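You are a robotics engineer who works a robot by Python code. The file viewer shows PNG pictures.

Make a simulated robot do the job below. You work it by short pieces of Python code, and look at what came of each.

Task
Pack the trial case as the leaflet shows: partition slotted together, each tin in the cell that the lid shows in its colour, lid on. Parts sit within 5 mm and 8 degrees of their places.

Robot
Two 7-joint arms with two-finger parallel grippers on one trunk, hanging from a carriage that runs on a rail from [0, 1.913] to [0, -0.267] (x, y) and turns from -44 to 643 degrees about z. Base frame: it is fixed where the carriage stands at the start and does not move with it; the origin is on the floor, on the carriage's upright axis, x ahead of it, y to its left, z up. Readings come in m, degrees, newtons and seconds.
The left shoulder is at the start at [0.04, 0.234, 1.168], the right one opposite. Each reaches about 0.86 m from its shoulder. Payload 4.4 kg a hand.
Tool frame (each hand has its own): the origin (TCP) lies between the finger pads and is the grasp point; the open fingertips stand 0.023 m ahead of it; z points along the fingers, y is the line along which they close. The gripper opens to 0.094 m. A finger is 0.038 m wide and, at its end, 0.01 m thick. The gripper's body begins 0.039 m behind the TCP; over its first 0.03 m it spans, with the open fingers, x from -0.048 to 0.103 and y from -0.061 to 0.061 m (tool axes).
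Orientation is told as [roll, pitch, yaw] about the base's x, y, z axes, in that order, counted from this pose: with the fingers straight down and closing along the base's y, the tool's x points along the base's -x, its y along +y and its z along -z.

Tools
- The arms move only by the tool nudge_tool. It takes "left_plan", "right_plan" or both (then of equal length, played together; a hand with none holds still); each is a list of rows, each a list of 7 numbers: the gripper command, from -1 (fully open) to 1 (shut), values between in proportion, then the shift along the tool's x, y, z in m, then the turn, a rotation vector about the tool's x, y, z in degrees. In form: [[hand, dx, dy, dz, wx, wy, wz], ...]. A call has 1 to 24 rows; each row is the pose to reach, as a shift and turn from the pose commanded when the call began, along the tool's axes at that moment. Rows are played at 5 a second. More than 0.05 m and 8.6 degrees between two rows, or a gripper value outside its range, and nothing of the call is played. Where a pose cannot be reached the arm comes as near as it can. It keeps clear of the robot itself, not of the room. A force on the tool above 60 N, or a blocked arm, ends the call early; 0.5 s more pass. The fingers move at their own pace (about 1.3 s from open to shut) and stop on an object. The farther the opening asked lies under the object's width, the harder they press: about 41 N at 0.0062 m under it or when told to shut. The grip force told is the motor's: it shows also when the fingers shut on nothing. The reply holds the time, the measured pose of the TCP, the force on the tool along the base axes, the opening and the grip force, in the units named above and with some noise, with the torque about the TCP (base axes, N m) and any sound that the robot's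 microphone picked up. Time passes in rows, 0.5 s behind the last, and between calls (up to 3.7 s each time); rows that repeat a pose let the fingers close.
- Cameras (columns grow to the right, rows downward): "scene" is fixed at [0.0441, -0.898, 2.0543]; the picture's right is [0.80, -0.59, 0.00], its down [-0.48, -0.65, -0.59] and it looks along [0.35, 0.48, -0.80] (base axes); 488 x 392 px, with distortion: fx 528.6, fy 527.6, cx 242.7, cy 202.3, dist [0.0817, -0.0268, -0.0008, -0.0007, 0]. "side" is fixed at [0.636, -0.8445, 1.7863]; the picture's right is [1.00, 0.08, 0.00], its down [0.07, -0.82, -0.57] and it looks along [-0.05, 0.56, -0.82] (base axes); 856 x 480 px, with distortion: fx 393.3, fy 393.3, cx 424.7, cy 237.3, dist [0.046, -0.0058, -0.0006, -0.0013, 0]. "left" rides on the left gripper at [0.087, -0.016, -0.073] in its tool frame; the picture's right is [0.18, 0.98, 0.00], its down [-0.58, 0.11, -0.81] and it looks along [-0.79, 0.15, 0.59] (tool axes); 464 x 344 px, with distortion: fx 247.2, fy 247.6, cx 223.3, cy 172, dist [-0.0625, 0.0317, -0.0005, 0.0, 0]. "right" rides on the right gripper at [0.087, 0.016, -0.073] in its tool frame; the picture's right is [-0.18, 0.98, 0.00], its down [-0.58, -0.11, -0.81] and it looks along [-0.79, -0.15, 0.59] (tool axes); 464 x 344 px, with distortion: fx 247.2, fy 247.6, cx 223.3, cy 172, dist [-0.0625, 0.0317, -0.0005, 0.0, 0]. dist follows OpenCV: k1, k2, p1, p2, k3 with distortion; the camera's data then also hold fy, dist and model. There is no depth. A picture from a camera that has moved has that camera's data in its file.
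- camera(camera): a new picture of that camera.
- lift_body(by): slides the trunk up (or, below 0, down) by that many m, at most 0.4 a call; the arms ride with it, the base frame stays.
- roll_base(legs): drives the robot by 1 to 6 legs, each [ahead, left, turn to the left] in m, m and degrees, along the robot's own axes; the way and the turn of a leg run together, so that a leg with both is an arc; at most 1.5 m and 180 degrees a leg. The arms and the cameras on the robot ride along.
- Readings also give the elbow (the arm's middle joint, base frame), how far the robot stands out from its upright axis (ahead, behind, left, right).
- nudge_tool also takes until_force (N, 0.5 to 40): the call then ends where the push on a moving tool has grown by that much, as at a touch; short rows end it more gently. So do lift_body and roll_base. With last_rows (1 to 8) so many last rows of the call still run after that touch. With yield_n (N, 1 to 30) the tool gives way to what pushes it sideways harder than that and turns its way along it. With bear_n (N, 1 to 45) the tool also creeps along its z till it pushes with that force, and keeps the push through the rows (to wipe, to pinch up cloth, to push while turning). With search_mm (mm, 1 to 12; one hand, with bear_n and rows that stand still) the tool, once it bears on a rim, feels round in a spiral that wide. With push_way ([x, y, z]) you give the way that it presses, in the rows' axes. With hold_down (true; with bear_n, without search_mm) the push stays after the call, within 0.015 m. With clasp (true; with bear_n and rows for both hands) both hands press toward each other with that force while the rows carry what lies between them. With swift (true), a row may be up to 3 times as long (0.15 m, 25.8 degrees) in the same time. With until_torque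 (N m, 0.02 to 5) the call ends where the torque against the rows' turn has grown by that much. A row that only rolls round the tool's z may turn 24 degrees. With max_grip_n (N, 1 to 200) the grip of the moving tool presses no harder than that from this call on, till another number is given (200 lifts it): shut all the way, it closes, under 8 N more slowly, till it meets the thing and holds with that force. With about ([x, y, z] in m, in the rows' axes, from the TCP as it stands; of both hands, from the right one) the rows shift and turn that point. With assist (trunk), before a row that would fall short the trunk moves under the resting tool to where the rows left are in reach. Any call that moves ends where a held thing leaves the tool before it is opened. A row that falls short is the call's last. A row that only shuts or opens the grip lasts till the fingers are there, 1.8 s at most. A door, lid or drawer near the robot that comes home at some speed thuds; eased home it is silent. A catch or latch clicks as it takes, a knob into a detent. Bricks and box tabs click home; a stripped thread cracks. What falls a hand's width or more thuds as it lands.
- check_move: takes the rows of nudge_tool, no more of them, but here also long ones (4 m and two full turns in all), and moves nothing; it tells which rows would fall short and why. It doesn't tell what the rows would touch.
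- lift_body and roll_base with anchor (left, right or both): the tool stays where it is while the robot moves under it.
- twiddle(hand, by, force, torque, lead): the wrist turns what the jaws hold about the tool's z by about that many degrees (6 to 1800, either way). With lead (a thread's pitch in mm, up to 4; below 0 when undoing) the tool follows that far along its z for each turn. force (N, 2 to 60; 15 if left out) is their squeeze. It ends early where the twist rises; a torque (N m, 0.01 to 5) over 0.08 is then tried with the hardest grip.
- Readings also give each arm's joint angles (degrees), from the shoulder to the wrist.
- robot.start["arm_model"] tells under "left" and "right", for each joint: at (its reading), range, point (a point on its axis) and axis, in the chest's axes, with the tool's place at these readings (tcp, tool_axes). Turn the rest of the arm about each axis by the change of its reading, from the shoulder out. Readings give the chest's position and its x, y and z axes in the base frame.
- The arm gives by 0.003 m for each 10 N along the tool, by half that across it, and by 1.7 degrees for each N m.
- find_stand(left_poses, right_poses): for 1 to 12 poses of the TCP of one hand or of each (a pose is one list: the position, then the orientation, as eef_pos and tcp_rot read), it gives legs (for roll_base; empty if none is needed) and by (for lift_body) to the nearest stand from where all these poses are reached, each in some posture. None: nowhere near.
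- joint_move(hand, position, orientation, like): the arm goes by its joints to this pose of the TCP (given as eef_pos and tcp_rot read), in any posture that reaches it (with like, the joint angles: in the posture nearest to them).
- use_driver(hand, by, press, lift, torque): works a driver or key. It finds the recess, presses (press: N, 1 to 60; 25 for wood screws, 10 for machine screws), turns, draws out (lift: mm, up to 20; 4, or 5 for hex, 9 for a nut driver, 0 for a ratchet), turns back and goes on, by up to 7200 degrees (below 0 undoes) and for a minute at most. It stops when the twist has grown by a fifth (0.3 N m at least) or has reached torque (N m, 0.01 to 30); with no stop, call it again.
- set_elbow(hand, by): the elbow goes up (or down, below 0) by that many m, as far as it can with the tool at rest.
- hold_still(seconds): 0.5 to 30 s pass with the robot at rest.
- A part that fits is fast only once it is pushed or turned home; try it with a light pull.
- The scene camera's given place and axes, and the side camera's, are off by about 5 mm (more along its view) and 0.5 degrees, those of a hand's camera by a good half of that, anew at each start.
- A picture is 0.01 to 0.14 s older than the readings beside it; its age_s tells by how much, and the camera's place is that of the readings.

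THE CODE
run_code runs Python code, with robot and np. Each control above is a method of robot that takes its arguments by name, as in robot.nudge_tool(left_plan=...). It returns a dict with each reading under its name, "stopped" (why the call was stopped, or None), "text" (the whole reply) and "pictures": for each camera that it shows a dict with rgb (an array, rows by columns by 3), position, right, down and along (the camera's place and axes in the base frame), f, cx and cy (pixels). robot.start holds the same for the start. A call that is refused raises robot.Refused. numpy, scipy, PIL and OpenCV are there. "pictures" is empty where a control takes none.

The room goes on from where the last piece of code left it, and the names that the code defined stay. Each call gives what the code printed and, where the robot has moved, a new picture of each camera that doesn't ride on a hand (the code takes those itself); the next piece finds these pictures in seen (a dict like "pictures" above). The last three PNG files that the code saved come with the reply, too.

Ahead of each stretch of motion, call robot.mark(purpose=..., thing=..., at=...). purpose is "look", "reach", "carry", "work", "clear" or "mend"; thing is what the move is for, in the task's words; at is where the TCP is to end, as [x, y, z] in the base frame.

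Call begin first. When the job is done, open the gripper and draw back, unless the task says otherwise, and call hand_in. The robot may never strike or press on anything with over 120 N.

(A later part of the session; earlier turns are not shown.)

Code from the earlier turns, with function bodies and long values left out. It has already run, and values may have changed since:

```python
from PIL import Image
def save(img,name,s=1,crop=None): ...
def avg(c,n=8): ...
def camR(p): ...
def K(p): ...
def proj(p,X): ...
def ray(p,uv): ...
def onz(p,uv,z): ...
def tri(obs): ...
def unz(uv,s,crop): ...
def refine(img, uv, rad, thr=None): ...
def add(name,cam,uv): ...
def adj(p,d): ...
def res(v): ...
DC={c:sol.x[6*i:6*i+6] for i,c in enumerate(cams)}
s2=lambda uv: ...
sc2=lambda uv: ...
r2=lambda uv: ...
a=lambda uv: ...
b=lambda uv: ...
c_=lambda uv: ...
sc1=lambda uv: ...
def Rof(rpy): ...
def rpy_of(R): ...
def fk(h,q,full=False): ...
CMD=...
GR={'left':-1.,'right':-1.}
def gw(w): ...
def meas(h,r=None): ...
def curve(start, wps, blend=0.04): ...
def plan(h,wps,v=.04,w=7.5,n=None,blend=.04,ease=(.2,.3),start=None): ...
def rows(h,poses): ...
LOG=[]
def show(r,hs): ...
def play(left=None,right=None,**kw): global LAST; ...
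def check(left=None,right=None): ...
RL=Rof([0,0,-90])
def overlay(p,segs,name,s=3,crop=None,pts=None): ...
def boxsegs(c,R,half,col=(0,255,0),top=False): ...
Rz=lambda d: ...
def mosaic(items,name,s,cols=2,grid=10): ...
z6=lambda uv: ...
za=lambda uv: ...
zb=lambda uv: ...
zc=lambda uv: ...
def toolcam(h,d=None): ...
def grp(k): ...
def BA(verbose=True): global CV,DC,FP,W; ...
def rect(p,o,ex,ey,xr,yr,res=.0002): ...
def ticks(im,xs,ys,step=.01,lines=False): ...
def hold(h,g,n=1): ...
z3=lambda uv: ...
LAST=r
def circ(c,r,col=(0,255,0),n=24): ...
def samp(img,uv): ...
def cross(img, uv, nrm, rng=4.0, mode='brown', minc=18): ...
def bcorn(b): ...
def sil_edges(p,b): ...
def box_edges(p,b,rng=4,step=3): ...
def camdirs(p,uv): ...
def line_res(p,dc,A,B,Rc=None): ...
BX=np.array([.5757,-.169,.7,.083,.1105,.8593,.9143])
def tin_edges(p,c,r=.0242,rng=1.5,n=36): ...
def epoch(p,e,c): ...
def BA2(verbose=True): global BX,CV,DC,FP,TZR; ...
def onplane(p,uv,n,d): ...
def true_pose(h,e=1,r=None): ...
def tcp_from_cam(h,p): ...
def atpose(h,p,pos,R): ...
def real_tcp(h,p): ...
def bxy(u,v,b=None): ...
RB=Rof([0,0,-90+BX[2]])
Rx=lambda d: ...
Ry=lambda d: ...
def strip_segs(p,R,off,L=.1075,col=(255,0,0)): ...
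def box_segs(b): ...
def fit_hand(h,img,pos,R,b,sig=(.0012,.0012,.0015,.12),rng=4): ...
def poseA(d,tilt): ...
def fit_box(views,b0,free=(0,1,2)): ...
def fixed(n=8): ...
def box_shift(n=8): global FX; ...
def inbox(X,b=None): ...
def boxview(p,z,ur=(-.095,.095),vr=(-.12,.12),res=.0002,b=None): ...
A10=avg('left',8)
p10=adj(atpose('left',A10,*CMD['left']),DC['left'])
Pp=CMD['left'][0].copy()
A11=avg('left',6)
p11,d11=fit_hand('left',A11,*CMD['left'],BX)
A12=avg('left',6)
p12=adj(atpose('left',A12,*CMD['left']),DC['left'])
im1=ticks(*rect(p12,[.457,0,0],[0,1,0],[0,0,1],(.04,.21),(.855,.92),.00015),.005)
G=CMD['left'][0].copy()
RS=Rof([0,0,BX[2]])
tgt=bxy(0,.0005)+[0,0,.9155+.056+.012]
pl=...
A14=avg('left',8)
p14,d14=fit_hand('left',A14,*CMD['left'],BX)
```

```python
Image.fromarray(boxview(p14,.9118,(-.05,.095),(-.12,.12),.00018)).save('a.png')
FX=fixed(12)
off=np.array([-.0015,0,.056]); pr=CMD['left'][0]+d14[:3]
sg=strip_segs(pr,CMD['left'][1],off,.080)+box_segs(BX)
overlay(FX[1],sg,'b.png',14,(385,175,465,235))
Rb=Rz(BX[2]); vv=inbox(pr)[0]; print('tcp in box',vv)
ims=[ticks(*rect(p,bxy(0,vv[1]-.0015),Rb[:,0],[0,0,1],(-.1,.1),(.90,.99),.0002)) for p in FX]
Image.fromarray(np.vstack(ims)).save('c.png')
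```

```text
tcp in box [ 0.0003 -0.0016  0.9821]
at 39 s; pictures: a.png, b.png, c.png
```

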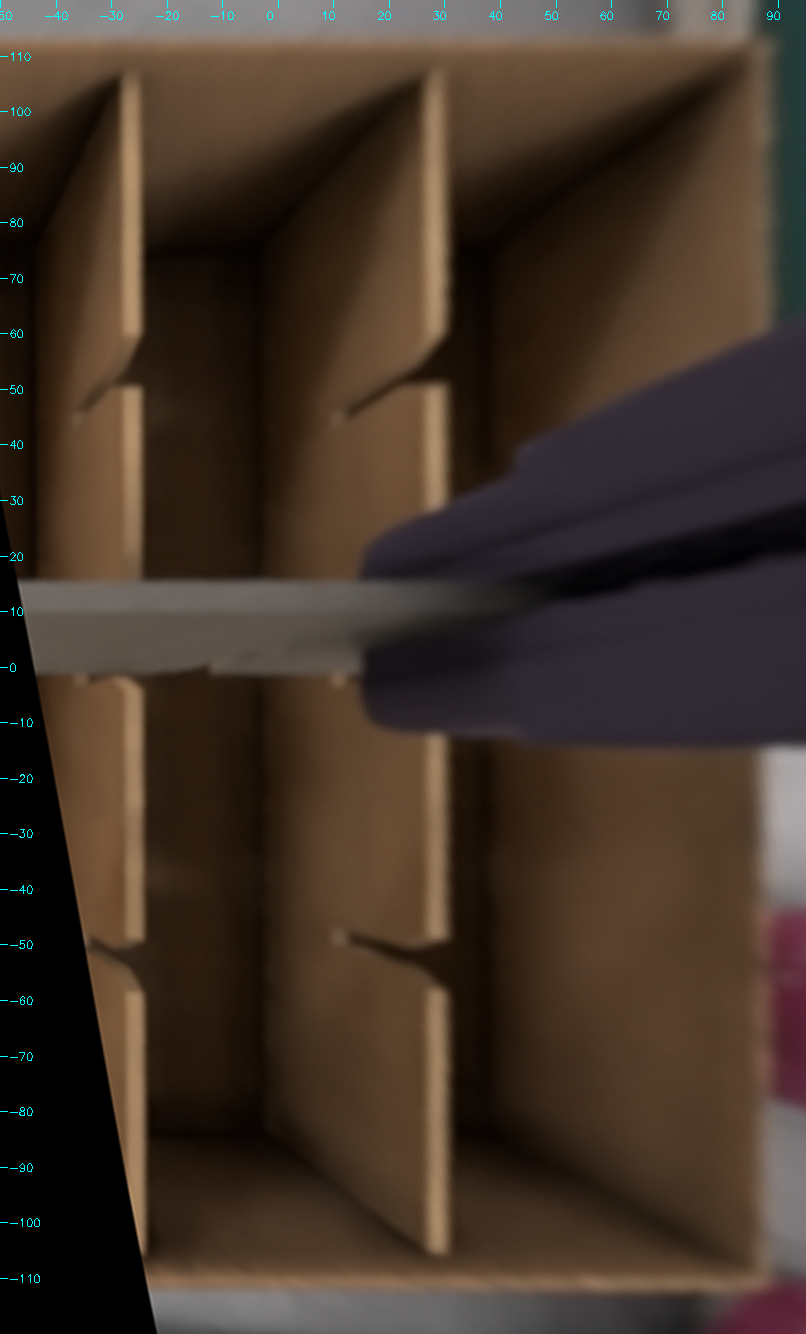

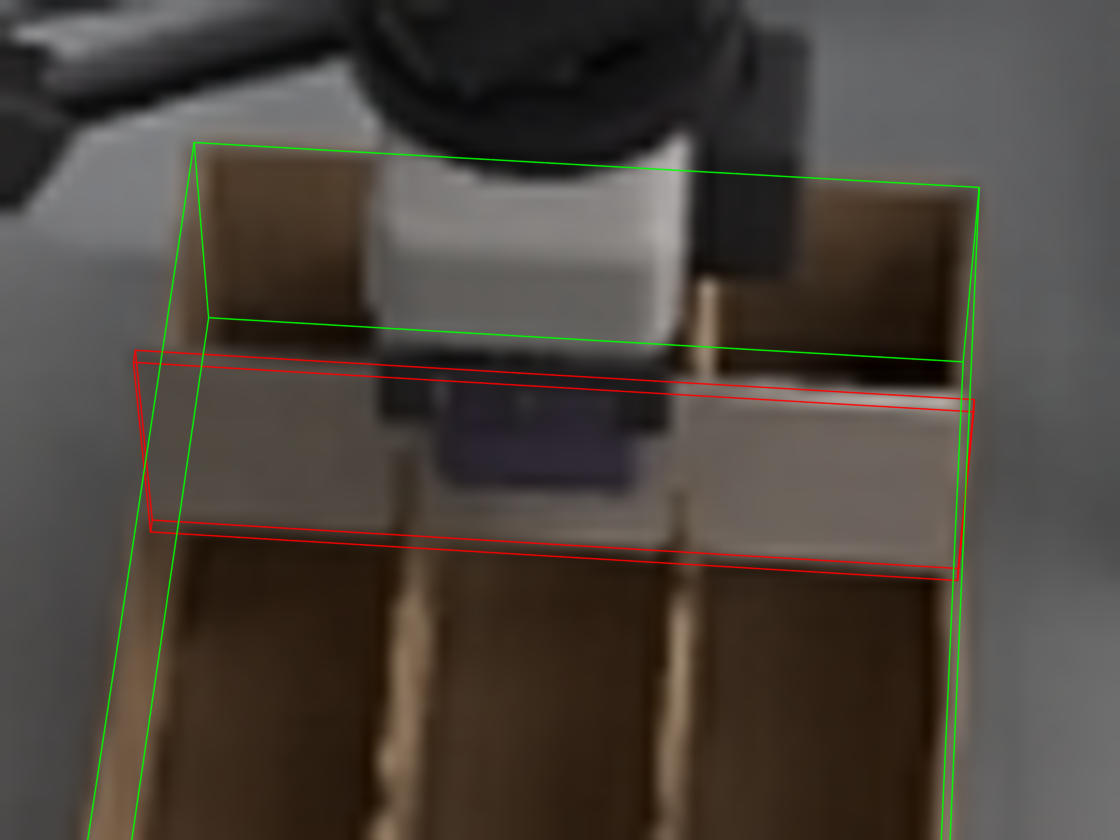

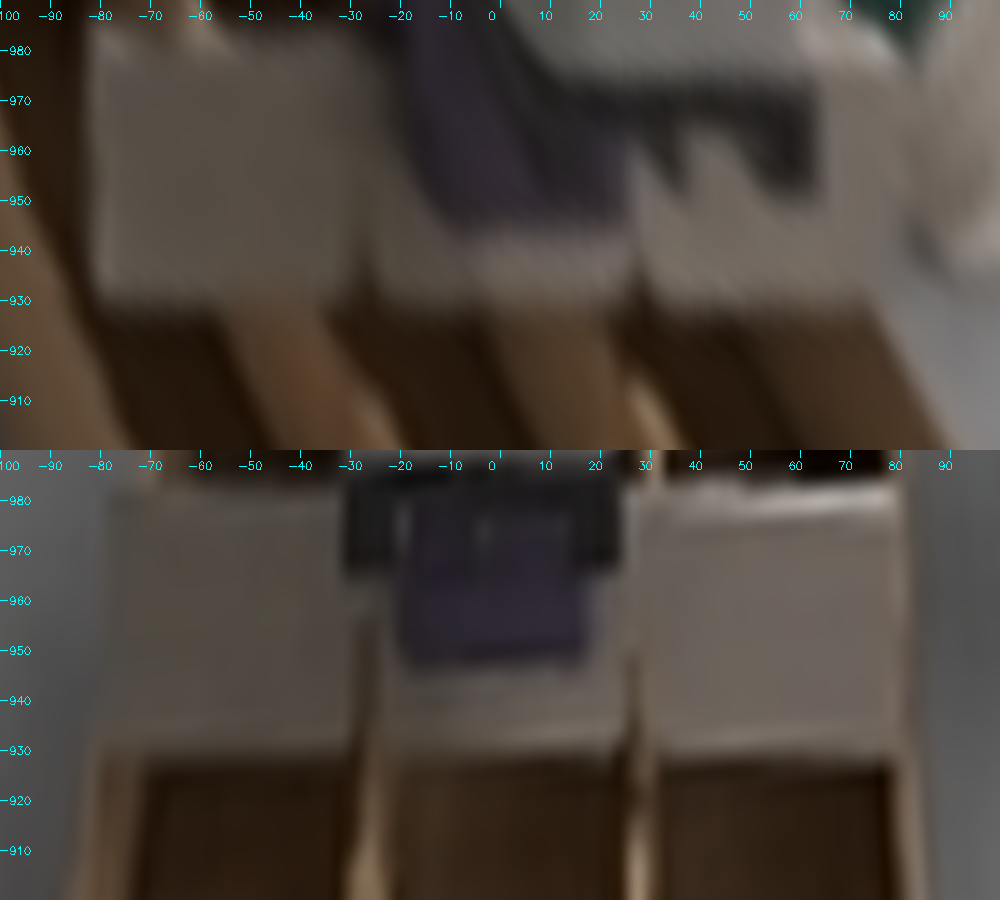

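```python
def rebase(h,d):
    CMD[h][0]=CMD[h][0]+d[:3]
def down_to(h,p,R,zs,g=1.): return [(np.array([p[0],p[1],z]),R,g) for z in zs]
def after_stop(h,pl,r):
    # commanded pose lies on the stopped row's line
    import re
    m=re.search(r'stopped in row (\d+)',r['stopped'] or '')
    if not m: return None
    k=int(m.group(1))-1; CMD[h]=[pl[k][0].copy(),pl[k][1].copy()]; CMD[h][0][2]=r[h+'_eef_pos'][2]; GR[h]=pl[k][2]; return k
rebase('left',d14)
p=bxy(.0004,.00085)
pl=[(np.r_[(p[:2]+CMD['left'][0][:2])/2,.979],RS,1.)]+down_to('left',p,RS,[.974,.969,.965,.961,.956,.947,.937,.927,.921,.918,.9165,.9155,.9145,.9135,.9125,.9115])
r=play(left=pl,until_force=4); k=after_stop('left',pl,r)
A15=avg('left',6); save(A15,'l.png',3,(0,0,464,230))
```

```text
left pos [ 0.5761 -0.1664  0.9164] rot [-0.1, 0.0, 0.4] err mm [-0.1  2.1  4.9] deg [-0.1  -0.   -0.17] F [-0.6, -0.5, 1.6] T [0.02, -0.09, -0.01] w 0.0025 25.1 q [77.5, 24.5, -86.5, 84.3, 78.9, -87.1, 60.1]
  t 43.8 stopped stopped in row 17 (left hand): the force on the tool changed by as much as was asked; the commanded pose now lies on the row's line, as far along as the tool got chest [-0.0007, -0.2629, 1.175] [("left joints allow a turn about the tool's z of", [230.0, -110.0]), ('stopped in row 17 (left hand)', "the force on the tool changed by as much as was asked; the commanded pose now lies on the row's line, as far along as the tool got")]
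at 44 s; pictures: scene, side, l.png
```

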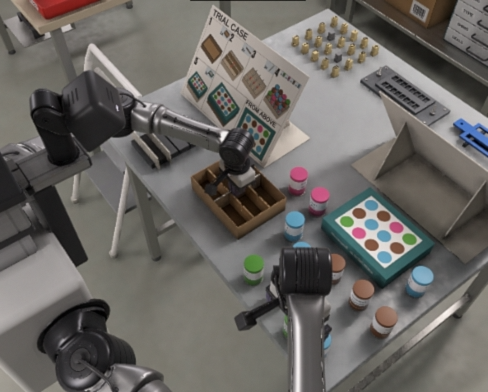

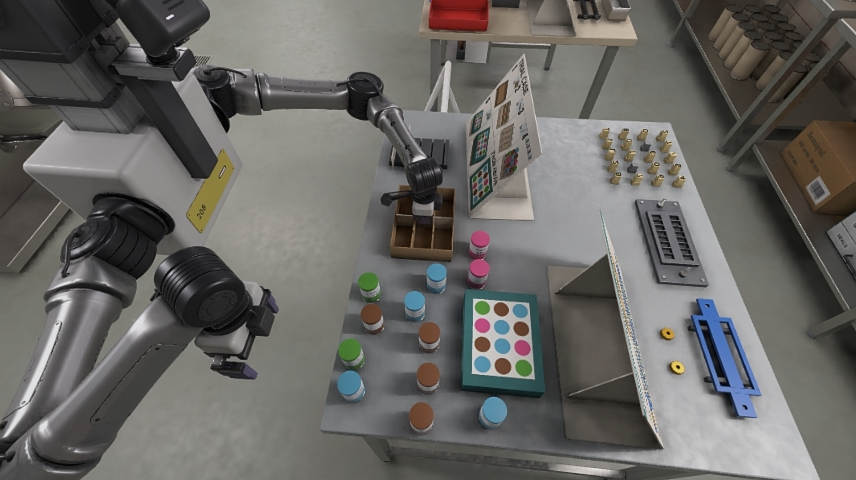

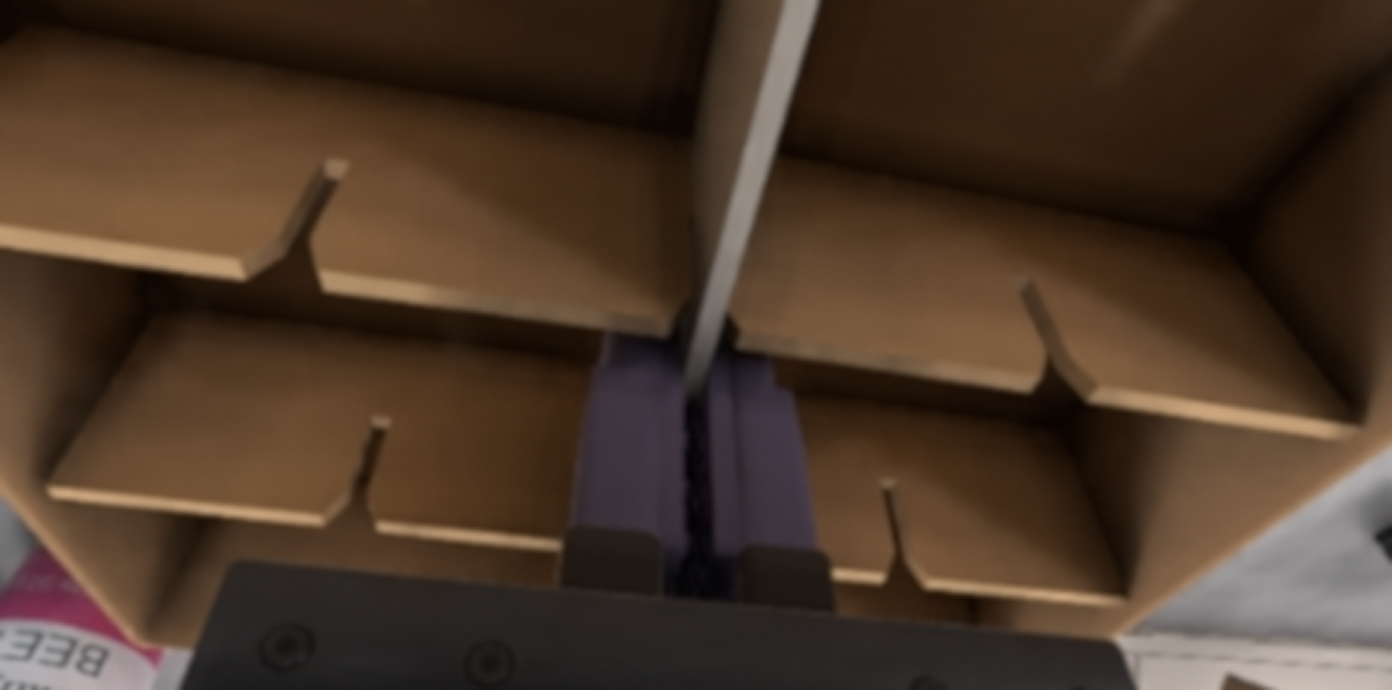

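```python
def fuse(h,img=None,wgt=.7):
    img=img or robot.camera(camera=h)['pictures'][h]
    m=(np.array(LAST[h+'_eef_pos'])+tcp_from_cam(h,img)[0])/2; d=m-CMD[h][0]; CMD[h][0]=CMD[h][0]+wgt*d; print('fuse',h,np.round(d*1000,1))
def release_and_next(xs,name,nextname):
    global r
    Pp=CMD['left'][0].copy()
    robot.mark(purpose='clear',thing=name,at=(Pp+[0,0,.05]).tolist())
    pl=hold('left',gw(.018),1)+plan('left',[(Pp+[0,0,.05],RS,gw(.018))],v=.022,ease=(.5,.05),start=(Pp,RS,gw(.018)))
    r=play(left=pl)
    A=avg('left',6); p,d=fit_hand('left',A,*CMD['left'],BX,sig=(.002,.002,.003,.12),rng=6); rebase('left',d)
    Image.fromarray(boxview(p,.912,(-.06,.095),(-.12,.12),.00022)).save('a.png')
    if xs is None: return
    G=np.array([xs,0.1322,0.9145])
    robot.mark(purpose='reach',thing=nextname,at=G.tolist())
    pl=plan('left',[(Pp+[-.01,.04,.062],Rof([0,0,-12]),gw(.018)),(G+[0,-.01,.062],RL,gw(.018)),(G+[0,0,.03],RL,gw(.018)),(G,RL,gw(.018))],v=.04,blend=[.03,.03,.01],ease=(.15,.3),w=8.2)
    r=play(left=pl)
    A=avg('left',6); fuse('left',A); p=adj(atpose('left',A,*CMD['left']),DC['left'])
    Image.fromarray(ticks(*rect(p,[0,0,.912],[0,1,0],[-1,0,0],(.08,.21),(-xs-.025,-xs+.05),.00015),.005)).save('b.png')
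    return A
fuse('left',A15)
A16=release_and_next(.4955,'first short partition strip','second short partition strip')
```

```text
fuse left [-0.4  2.4 -1. ]
left pos [ 0.5764 -0.1682  0.9643] rot [-0.1, 0.0, 0.4] err mm [ 0.4 -1.4 -1.4] deg [-0.1  -0.   -0.17] F [-0.3, 0.4, -0.2] T [0.06, -0.01, 0.0] w 0.0184 0.2 q [80.9, 24.8, -84.0, 85.8, 81.7, -91.4, 60.9]
  t 45.5 stopped None chest [-0.0008, -0.263, 1.175] [("left joints allow a turn about the tool's z of", [230.0, -110.0])]
hand offset mm [ 0.0731 -2.3792 -1.5608] deg [-0.0182  0.0246  0.013 ] sd [0.5139 0.3105 0.1709] [(40, np.float64(0.05)), (65, np.float64(-0.0)), (23, np.float64(0.02))]
left pos [0.4936 0.1338 0.9152] rot [0.1, -0.1, -89.7] err mm [-1.9  1.6  0.7] deg [-0.1 -0.1  0.3] F [-0.4, 0.4, -0.2] T [0.0, 0.0, 0.03] w 0.0184 0.1 q [74.6, 65.7, -85.8, 101.6, 82.0, -81.6, -53.6]
  t 49.2 stopped None chest [-0.0007, -0.2629, 1.1755] [("left joints allow a turn about the tool's z of", [110.0, -220.0])]
fuse left [-2.1  2.5  0.3]
at 49 s; pictures: scene, side, a.png, b.png
```

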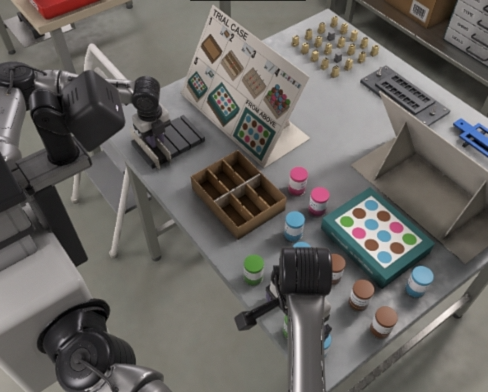

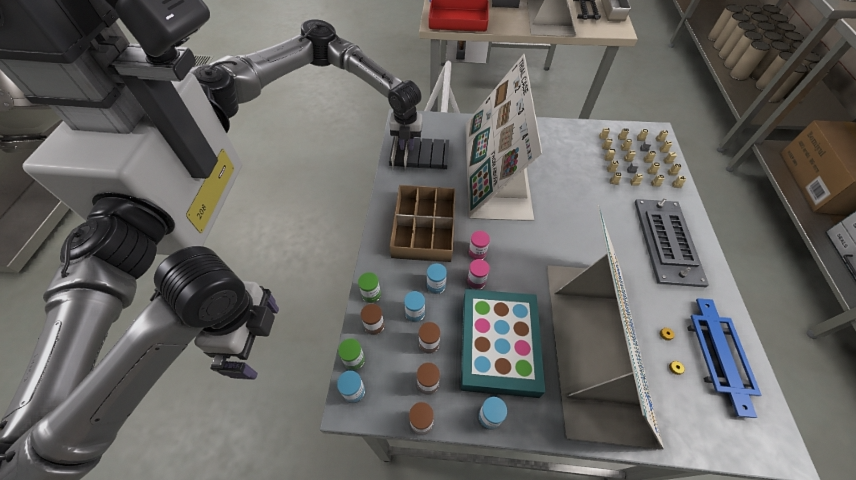

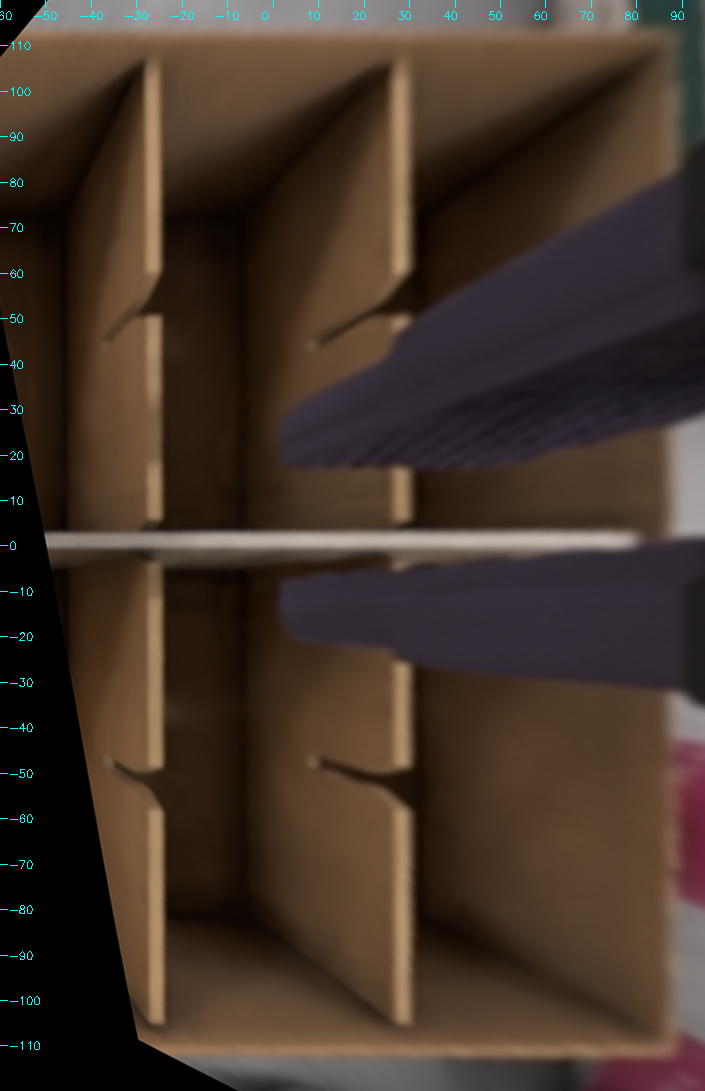

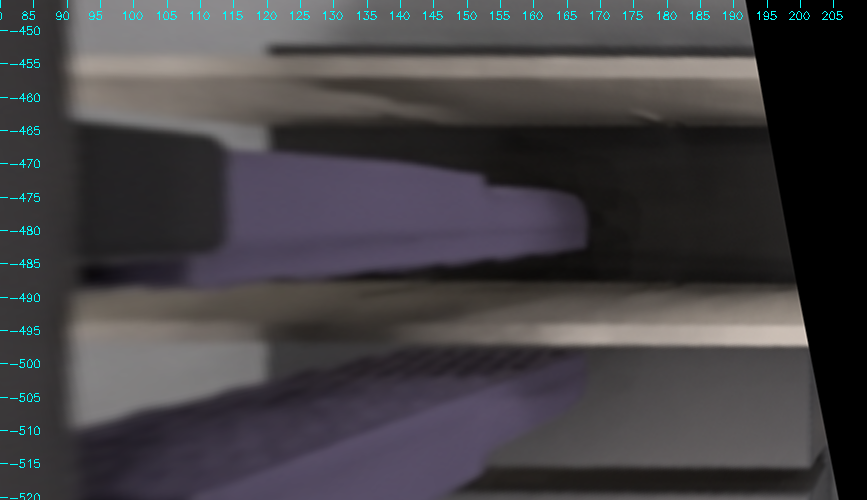

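```python
def grab_and_carry(xs,v,name):
    global r
    G=CMD['left'][0].copy(); G[0]=xs
    r=play(left=[(G,RL,gw(.012)),(G,RL,1.)],max_grip_n=25)
    tgt=bxy(0,v)+[0,0,.916+.0535+.011]
    robot.mark(purpose='carry',thing=name,at=(bxy(0,v)+[0,0,.915]).tolist())
    mid=G*.62+tgt*.38; mid[2]=.995
    pl=plan('left',[(G+[0,0,.078],RL,1.),(mid,Rof([0,0,-62]),1.),(tgt+[0,.01,.011],RS,1.),(tgt,RS,1.)],v=.04,blend=[.025,.04,.02],ease=(.25,.3),w=8.2)
    r=play(left=pl)
    A=avg('left',8); p,d=fit_hand('left',A,*CMD['left'],BX,sig=(.002,.002,.002,.12),rng=6); rebase('left',d)
    Image.fromarray(boxview(p,.912,(-.06,.095),(-.12,.12),.00022)).save('a.png')
    FX=fixed(12); Rb=Rz(BX[2]); vv=inbox(CMD['left'][0])[0]; print('tcp in box',vv)
    ims=[ticks(*rect(q,bxy(0,vv[1]-.0015),Rb[:,0],[0,0,1],(-.1,.1),(.90,.99),.0002)) for q in FX]
    Image.fromarray(np.vstack(ims)).save('c.png'); return A
A17=grab_and_carry(.4957,-.0535+.001,'second short partition strip')
```

```text
left pos [0.4947 0.1341 0.915 ] rot [0.0, -0.1, -89.7] err mm [-1.   0.1  0.3] deg [-0.1 -0.   0.3] F [0.0, 0.7, 0.5] T [-0.02, 0.01, 0.0] w 0.0022 40.8 q [74.6, 65.4, -85.7, 101.2, 82.0, -81.6, -53.7]
  t 50.5 stopped None chest [-0.0007, -0.2629, 1.1754] [("left joints allow a turn about the tool's z of", [110.0, -220.0])]
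left pos [ 0.5776 -0.2209  0.982 ] rot [-0.2, 0.2, 0.8] err mm [1.2 0.9 1.5] deg [-0.2   0.2   0.23] F [-0.4, 0.4, 0.3] T [-0.01, -0.01, -0.02] w 0.0023 25.5 q [82.1, 17.6, -83.4, 81.2, 82.2, -93.0, 63.6]
  t 54.5 stopped None chest [0.0006, -0.2643, 1.1772] [("left joints allow a turn about the tool's z of", [230.0, -110.0])]
hand offset mm [1.0314 0.3145 0.6836] deg [-0.0296  0.0205  0.1129] sd [0.5643 0.2713 0.3365] [(49, np.float64(0.08)), (38, np.float64(-0.01)), (9, np.float64(0.06))]
tcp in box [ 0.001  -0.0522  0.9812]
at 55 s; pictures: scene, side, a.png, c.png
```

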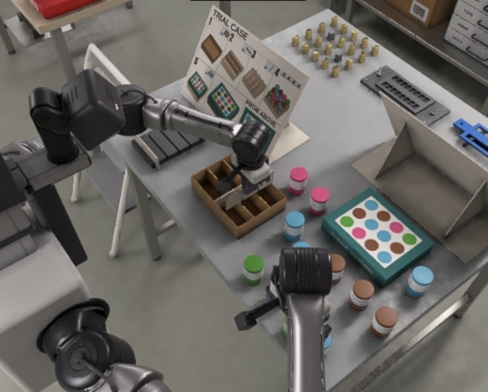

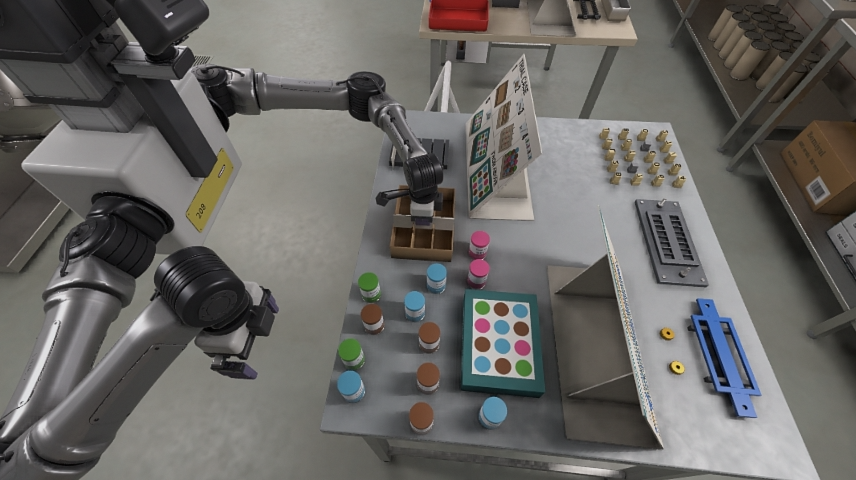

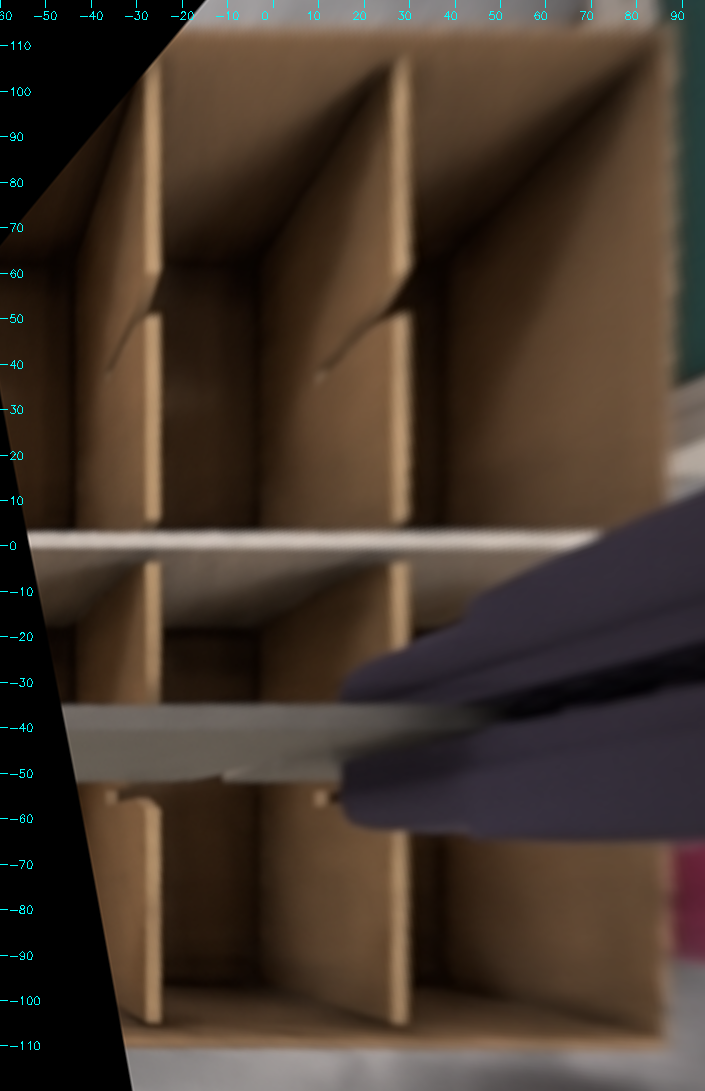

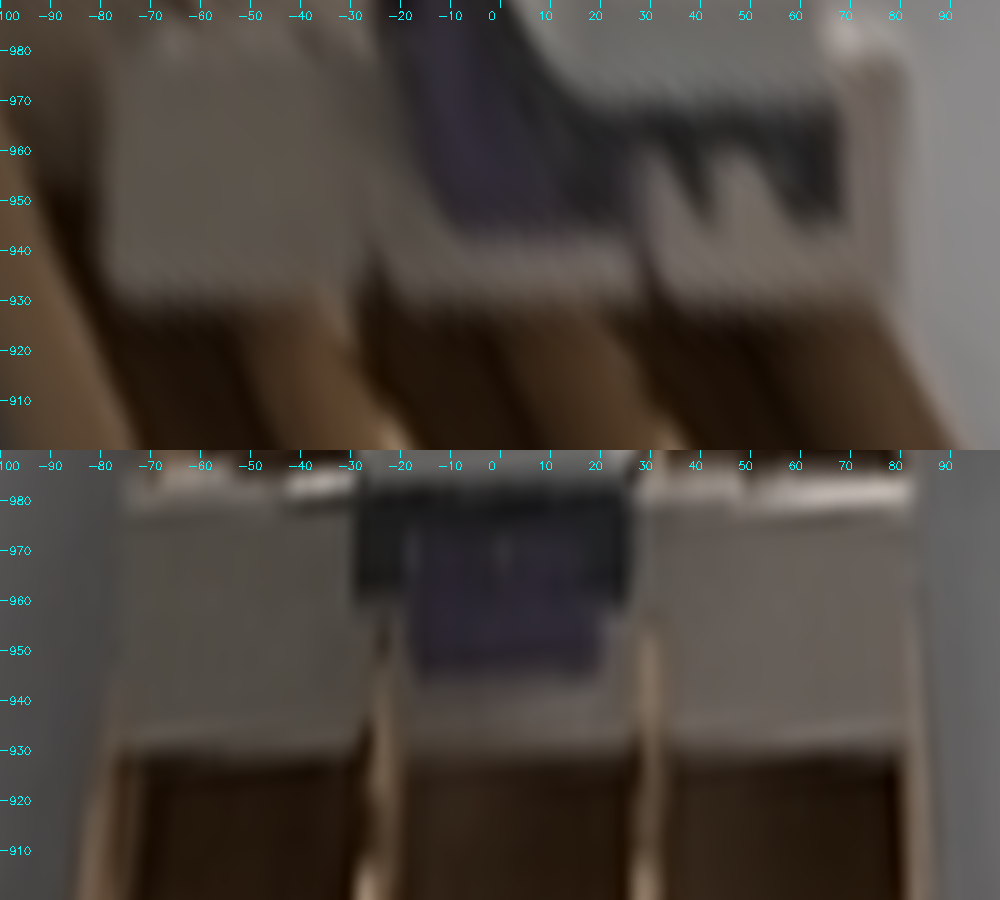

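```python
def slot_in(u,v):
    global r
    p=bxy(u,v)
    pl=[(np.r_[(p[:2]+CMD['left'][0][:2])/2,.977],RS,1.)]+down_to('left',p,RS,[.972,.967,.963,.959,.954,.945,.935,.925,.919,.916,.9145,.9135,.9125,.9115,.9105,.9095])
    r=play(left=pl,until_force=4); k=after_stop('left',pl,r)
    A=avg('left',6); save(A,'l.png',3,(0,0,464,230)); return A
for r_,cm in LOG[-7:]:
    f,Rf=fk('left',r_['left_joint angles']); print(f+[0,-.2635,0],r_['left_eef_pos'],cm['left'][0])
A18=slot_in(-.0004,-.0533)
```

```text
[ 0.5357  0.1338 -0.2603] [0.5341, 0.1346, 0.9173] [0.5355 0.1334 0.9165]
[ 0.5755 -0.1703 -0.1908] [0.5759, -0.1708, 0.983] [ 0.5759 -0.1688  0.9835]
[ 0.5761 -0.1675 -0.2588] [0.5761, -0.1664, 0.9164] [ 0.5762 -0.1685  0.9115]
[ 0.5765 -0.1686 -0.2105] [0.5764, -0.1682, 0.9643] [ 0.576  -0.1668  0.9657]
[ 0.4939  0.1336 -0.26  ] [0.4936, 0.1338, 0.9152] [0.4955 0.1322 0.9145]
[ 0.4962  0.133  -0.2599] [0.4947, 0.1341, 0.915] [0.4957 0.134  0.9147]
[ 0.5781 -0.2214 -0.1963] [0.5776, -0.2209, 0.982] [ 0.5764 -0.2218  0.9805]
left pos [ 0.5769 -0.2215  0.913 ] rot [-0.2, -0.2, 0.7] err mm [0.9 1.1 3.5] deg [-0.2  -0.2   0.13] F [0.9, 0.2, 0.1] T [-0.05, 0.0, -0.02] w 0.0023 25.3 q [77.7, 17.2, -87.0, 79.8, 78.5, -87.1, 63.1]
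  t 58.8 stopped stopped in row 16 (left hand): the force on the tool changed by as much as was asked; the commanded pose now lies on the row's line, as far along as the tool got chest [0.001, -0.2637, 1.1761] [("left joints allow a turn about the tool's z of", [230.0, -110.0]), ('stopped in row 16 (left hand)', "the force on the tool changed by as much as was asked; the commanded pose now lies on the row's line, as far along as the tool got")]
at 59 s; pictures: scene, side, l.png
```

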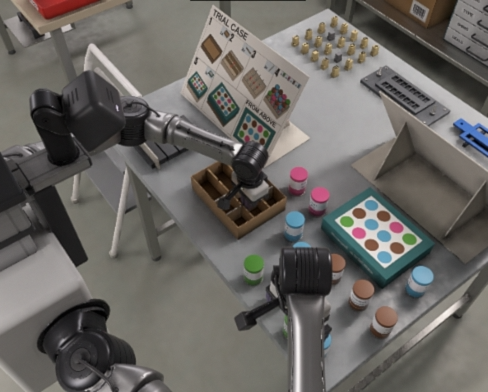

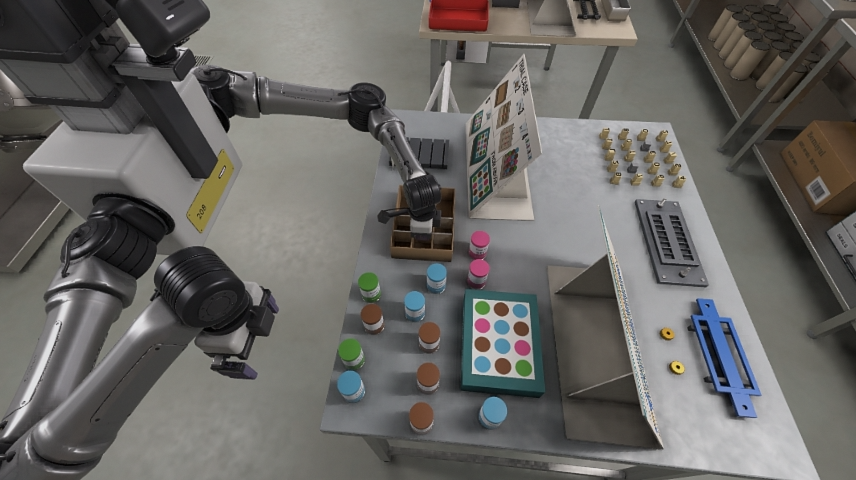

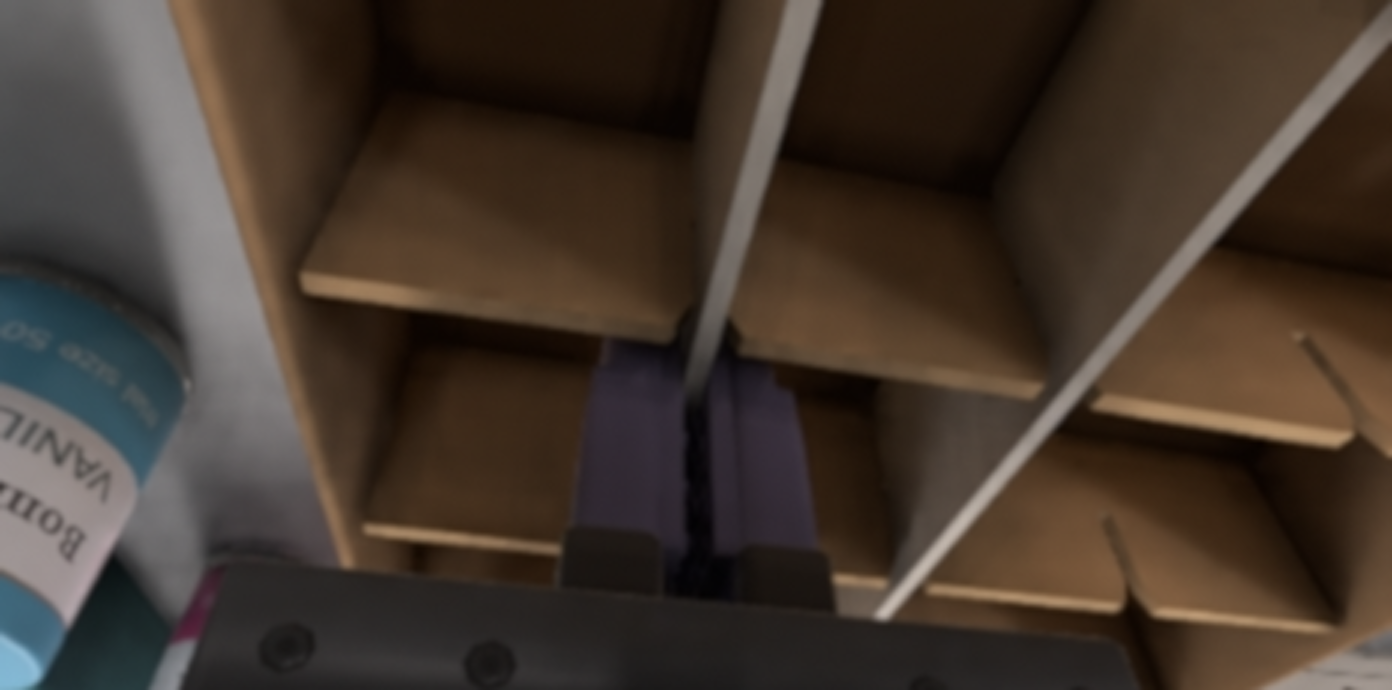

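```python
A19=release_and_next(.4565,'second short partition strip','third short partition strip')
f,Rf=fk('left',LAST['left_joint angles']); print(f+[0,-.2635,0],CMD['left'][0])
```

```text
left pos [ 0.5768 -0.2234  0.9635] rot [0.2, 0.2, 0.7] err mm [ 0.8 -0.8  0.5] deg [0.2  0.2  0.13] F [-0.6, 0.0, -0.6] T [-0.01, 0.01, -0.02] w 0.0181 0.0 q [81.2, 17.2, -84.4, 81.0, 81.4, -91.8, 63.8]
  t 60.5 stopped None chest [0.0009, -0.2637, 1.1762] [("left joints allow a turn about the tool's z of", [230.0, -110.0])]
hand offset mm [-0.2422 -1.1593  0.711 ] deg [-0.0181  0.0277  0.0783] sd [0.5841 0.2336 0.3246] [(55, np.float64(0.09)), (31, np.float64(0.0)), (17, np.float64(0.04))]
left pos [0.4536 0.1324 0.9149] rot [-0.2, -0.2, -89.8] err mm [-2.9  0.2  0.4] deg [-0.2  0.2  0.2] F [0.1, -0.5, 0.3] T [-0.01, 0.04, -0.01] w 0.0181 0.1 q [72.9, 70.4, -85.6, 109.4, 81.0, -80.9, -50.5]
  t 64.1 stopped None chest [0.0004, -0.2631, 1.1764] [("left joints allow a turn about the tool's z of", [120.0, -220.0])]
fuse left [-2.5  0.6 -0.4]
[ 0.4552  0.1323 -0.2619] [0.4547 0.1326 0.9142]
at 64 s; pictures: scene, side, a.png, b.png
```

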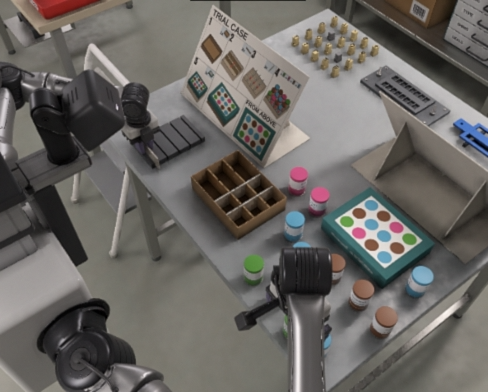

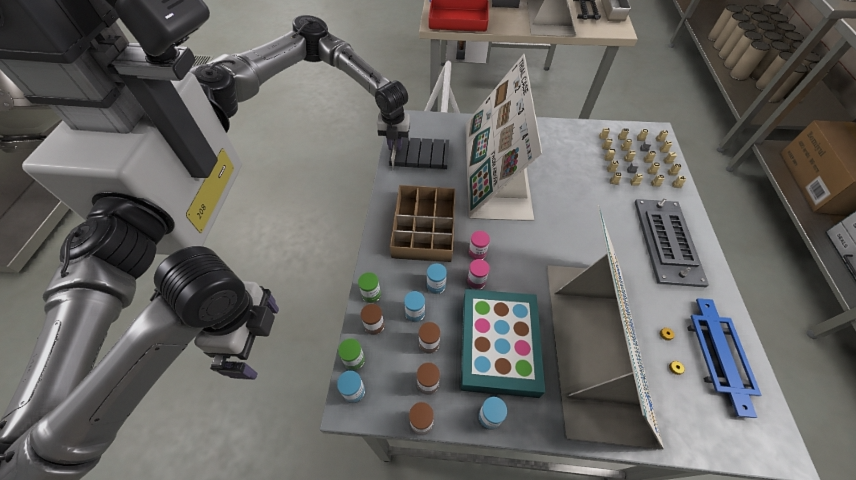

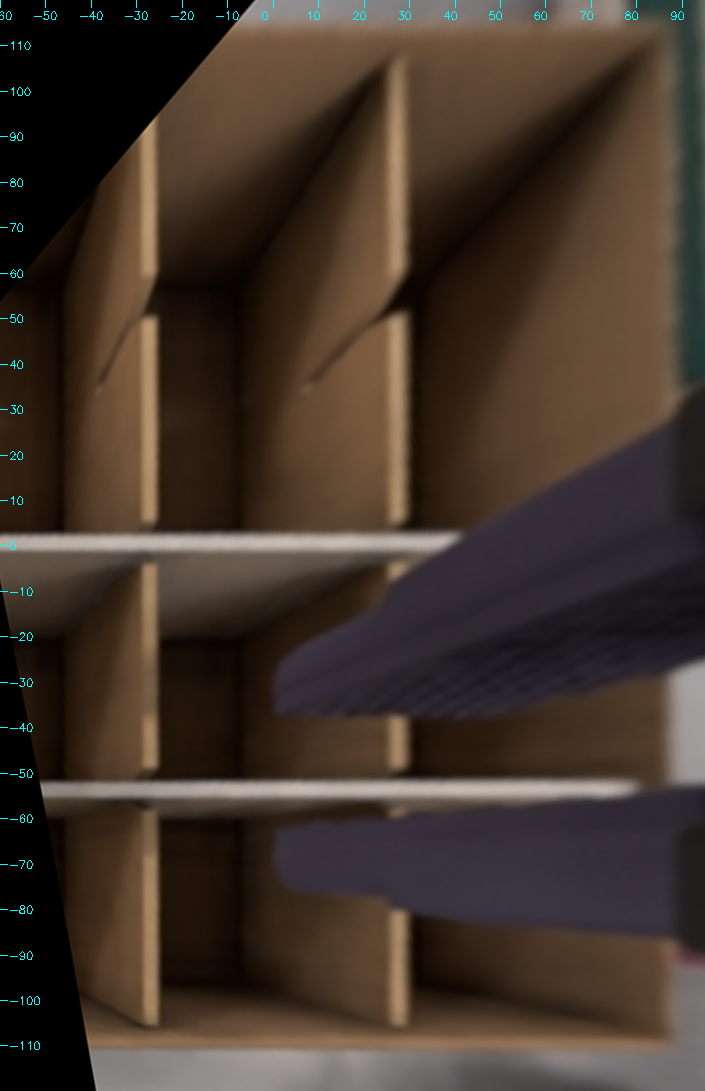

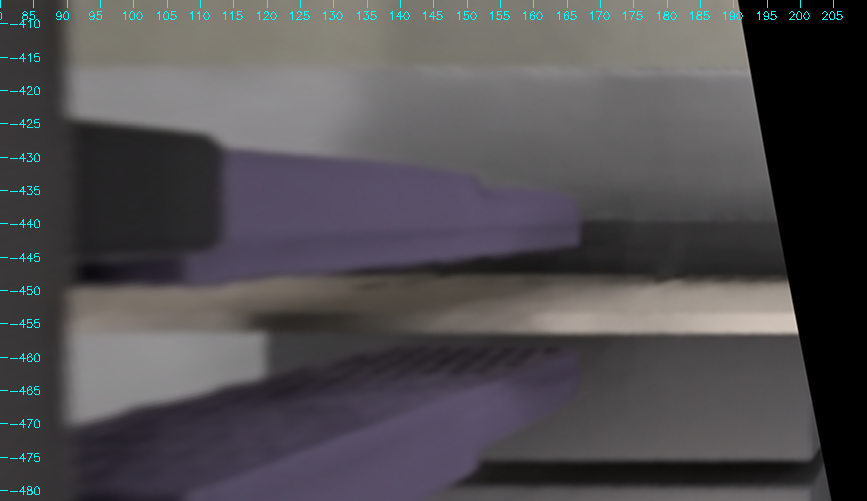

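```python
A20=grab_and_carry(.4549,.0555,'third short partition strip')
f,Rf=fk('left',LAST['left_joint angles']); print(inbox(f+[0,-.2635,0]),CMD['left'][0])
```

```text
left pos [0.4548 0.1329 0.9159] rot [-0.2, -0.2, -89.8] err mm [-0.1  0.3  1.7] deg [-0.2  0.2  0.2] F [-0.5, -0.8, 0.3] T [0.0, 0.0, 0.0] w 0.0022 40.4 q [76.1, 70.4, -89.0, 109.3, 81.9, -80.1, -50.5]
  t 66.6 stopped None chest [0.0004, -0.264, 1.1736] [("left joints allow a turn about the tool's z of", [120.0, -220.0])]
left pos [ 0.5775 -0.1115  0.9804] rot [0.0, 0.1, 0.7] err mm [ 2.2  2.4 -0.1] deg [-0.    0.1   0.13] F [1.4, -0.1, 0.4] T [-0.02, -0.04, 0.01] w 0.0022 25.7 q [82.5, 31.8, -83.7, 88.8, 83.6, -92.2, 57.2]
  t 70.6 stopped None chest [0.0003, -0.264, 1.1739] [("left joints allow a turn about the tool's z of", [230.0, -110.0])]
hand offset mm [0.2973 0.0403 0.3875] deg [ 0.0115 -0.0026 -0.01  ] sd [1.5196 0.6874 1.2442] [(56, np.float64(-0.0)), (38, np.float64(-0.03))]
tcp in box [0.0003 0.0555 0.9809]
[[ 0.0023  0.0568 -0.1934]] [ 0.5756 -0.1138  0.9809]
at 71 s; pictures: scene, side, a.png, c.png
```

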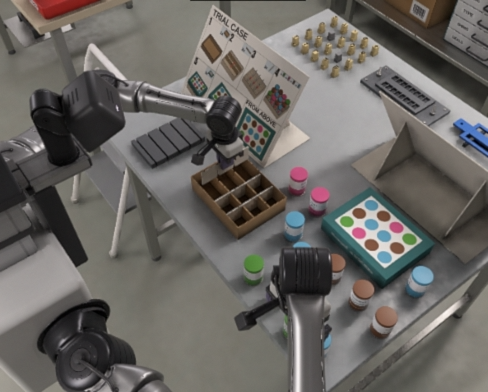

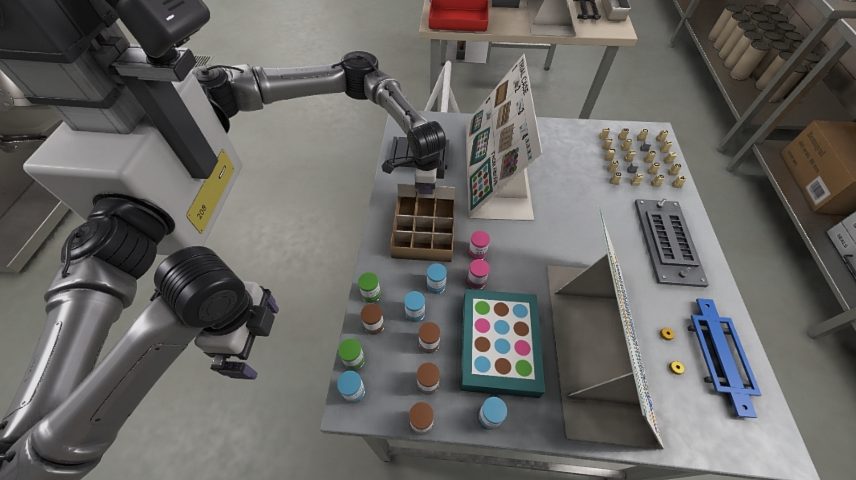

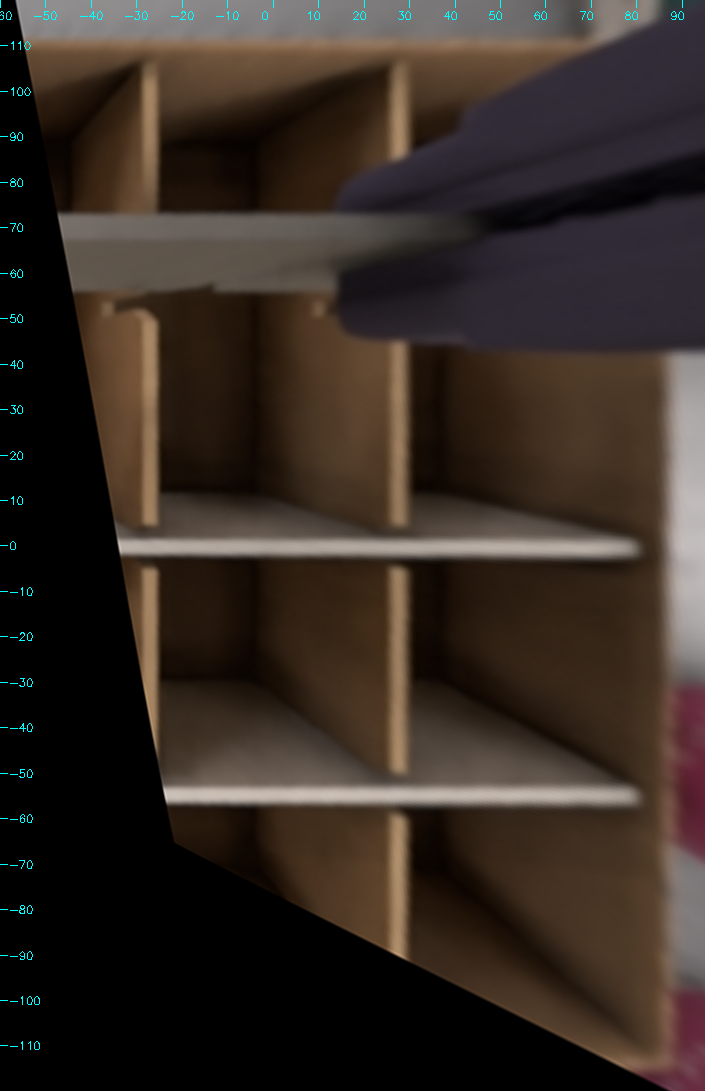

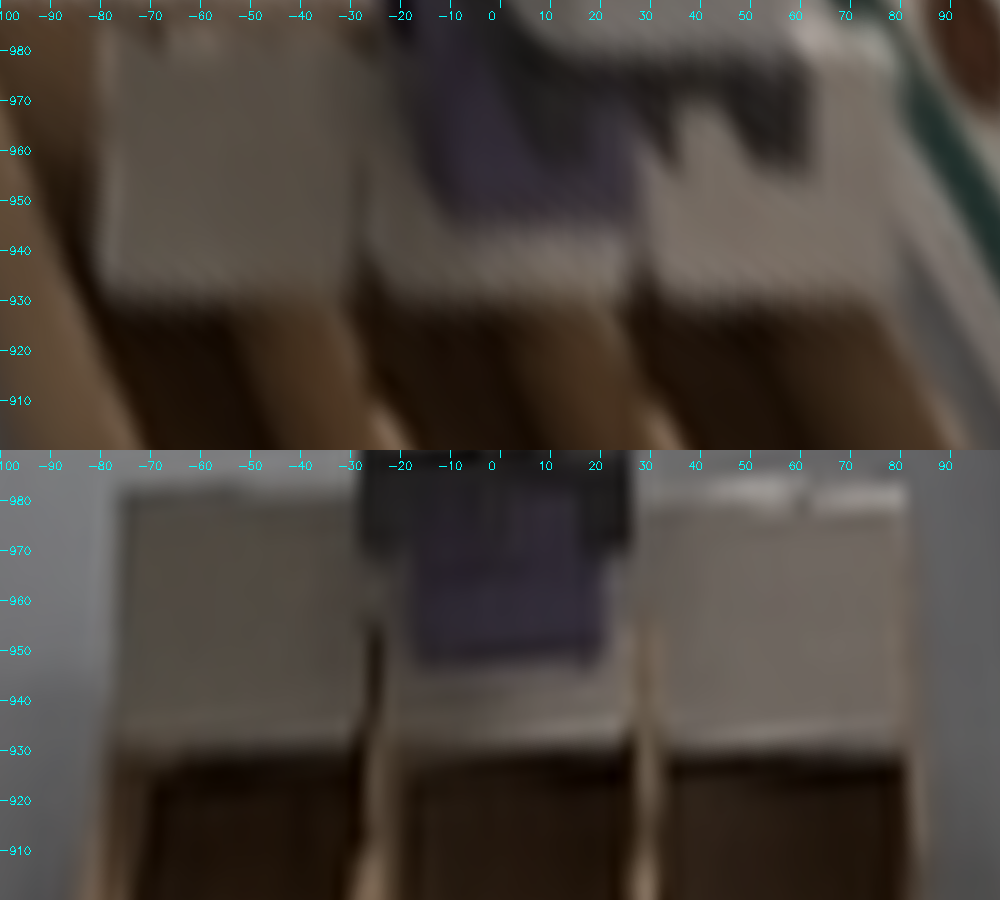

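```python
A21=slot_in(-.0003,.0545)
```

```text
left pos [ 0.5762 -0.115   0.9135] rot [0.0, -0.3, 0.6] err mm [ 1.2 -0.1  4. ] deg [ 0.   -0.3   0.03] F [-1.0, -0.2, -0.4] T [0.04, -0.03, 0.01] w 0.0022 25.5 q [77.3, 31.0, -86.6, 86.9, 79.1, -86.1, 56.6]
  t 74.8 stopped stopped in row 15 (left hand): the force on the tool changed by as much as was asked; the commanded pose now lies on the row's line, as far along as the tool got chest [-0.0002, -0.2624, 1.1759] [("left joints allow a turn about the tool's z of", [230.0, -120.0]), ('stopped in row 15 (left hand)', "the force on the tool changed by as much as was asked; the commanded pose now lies on the row's line, as far along as the tool got")]
at 75 s; pictures: scene, side, l.png
```

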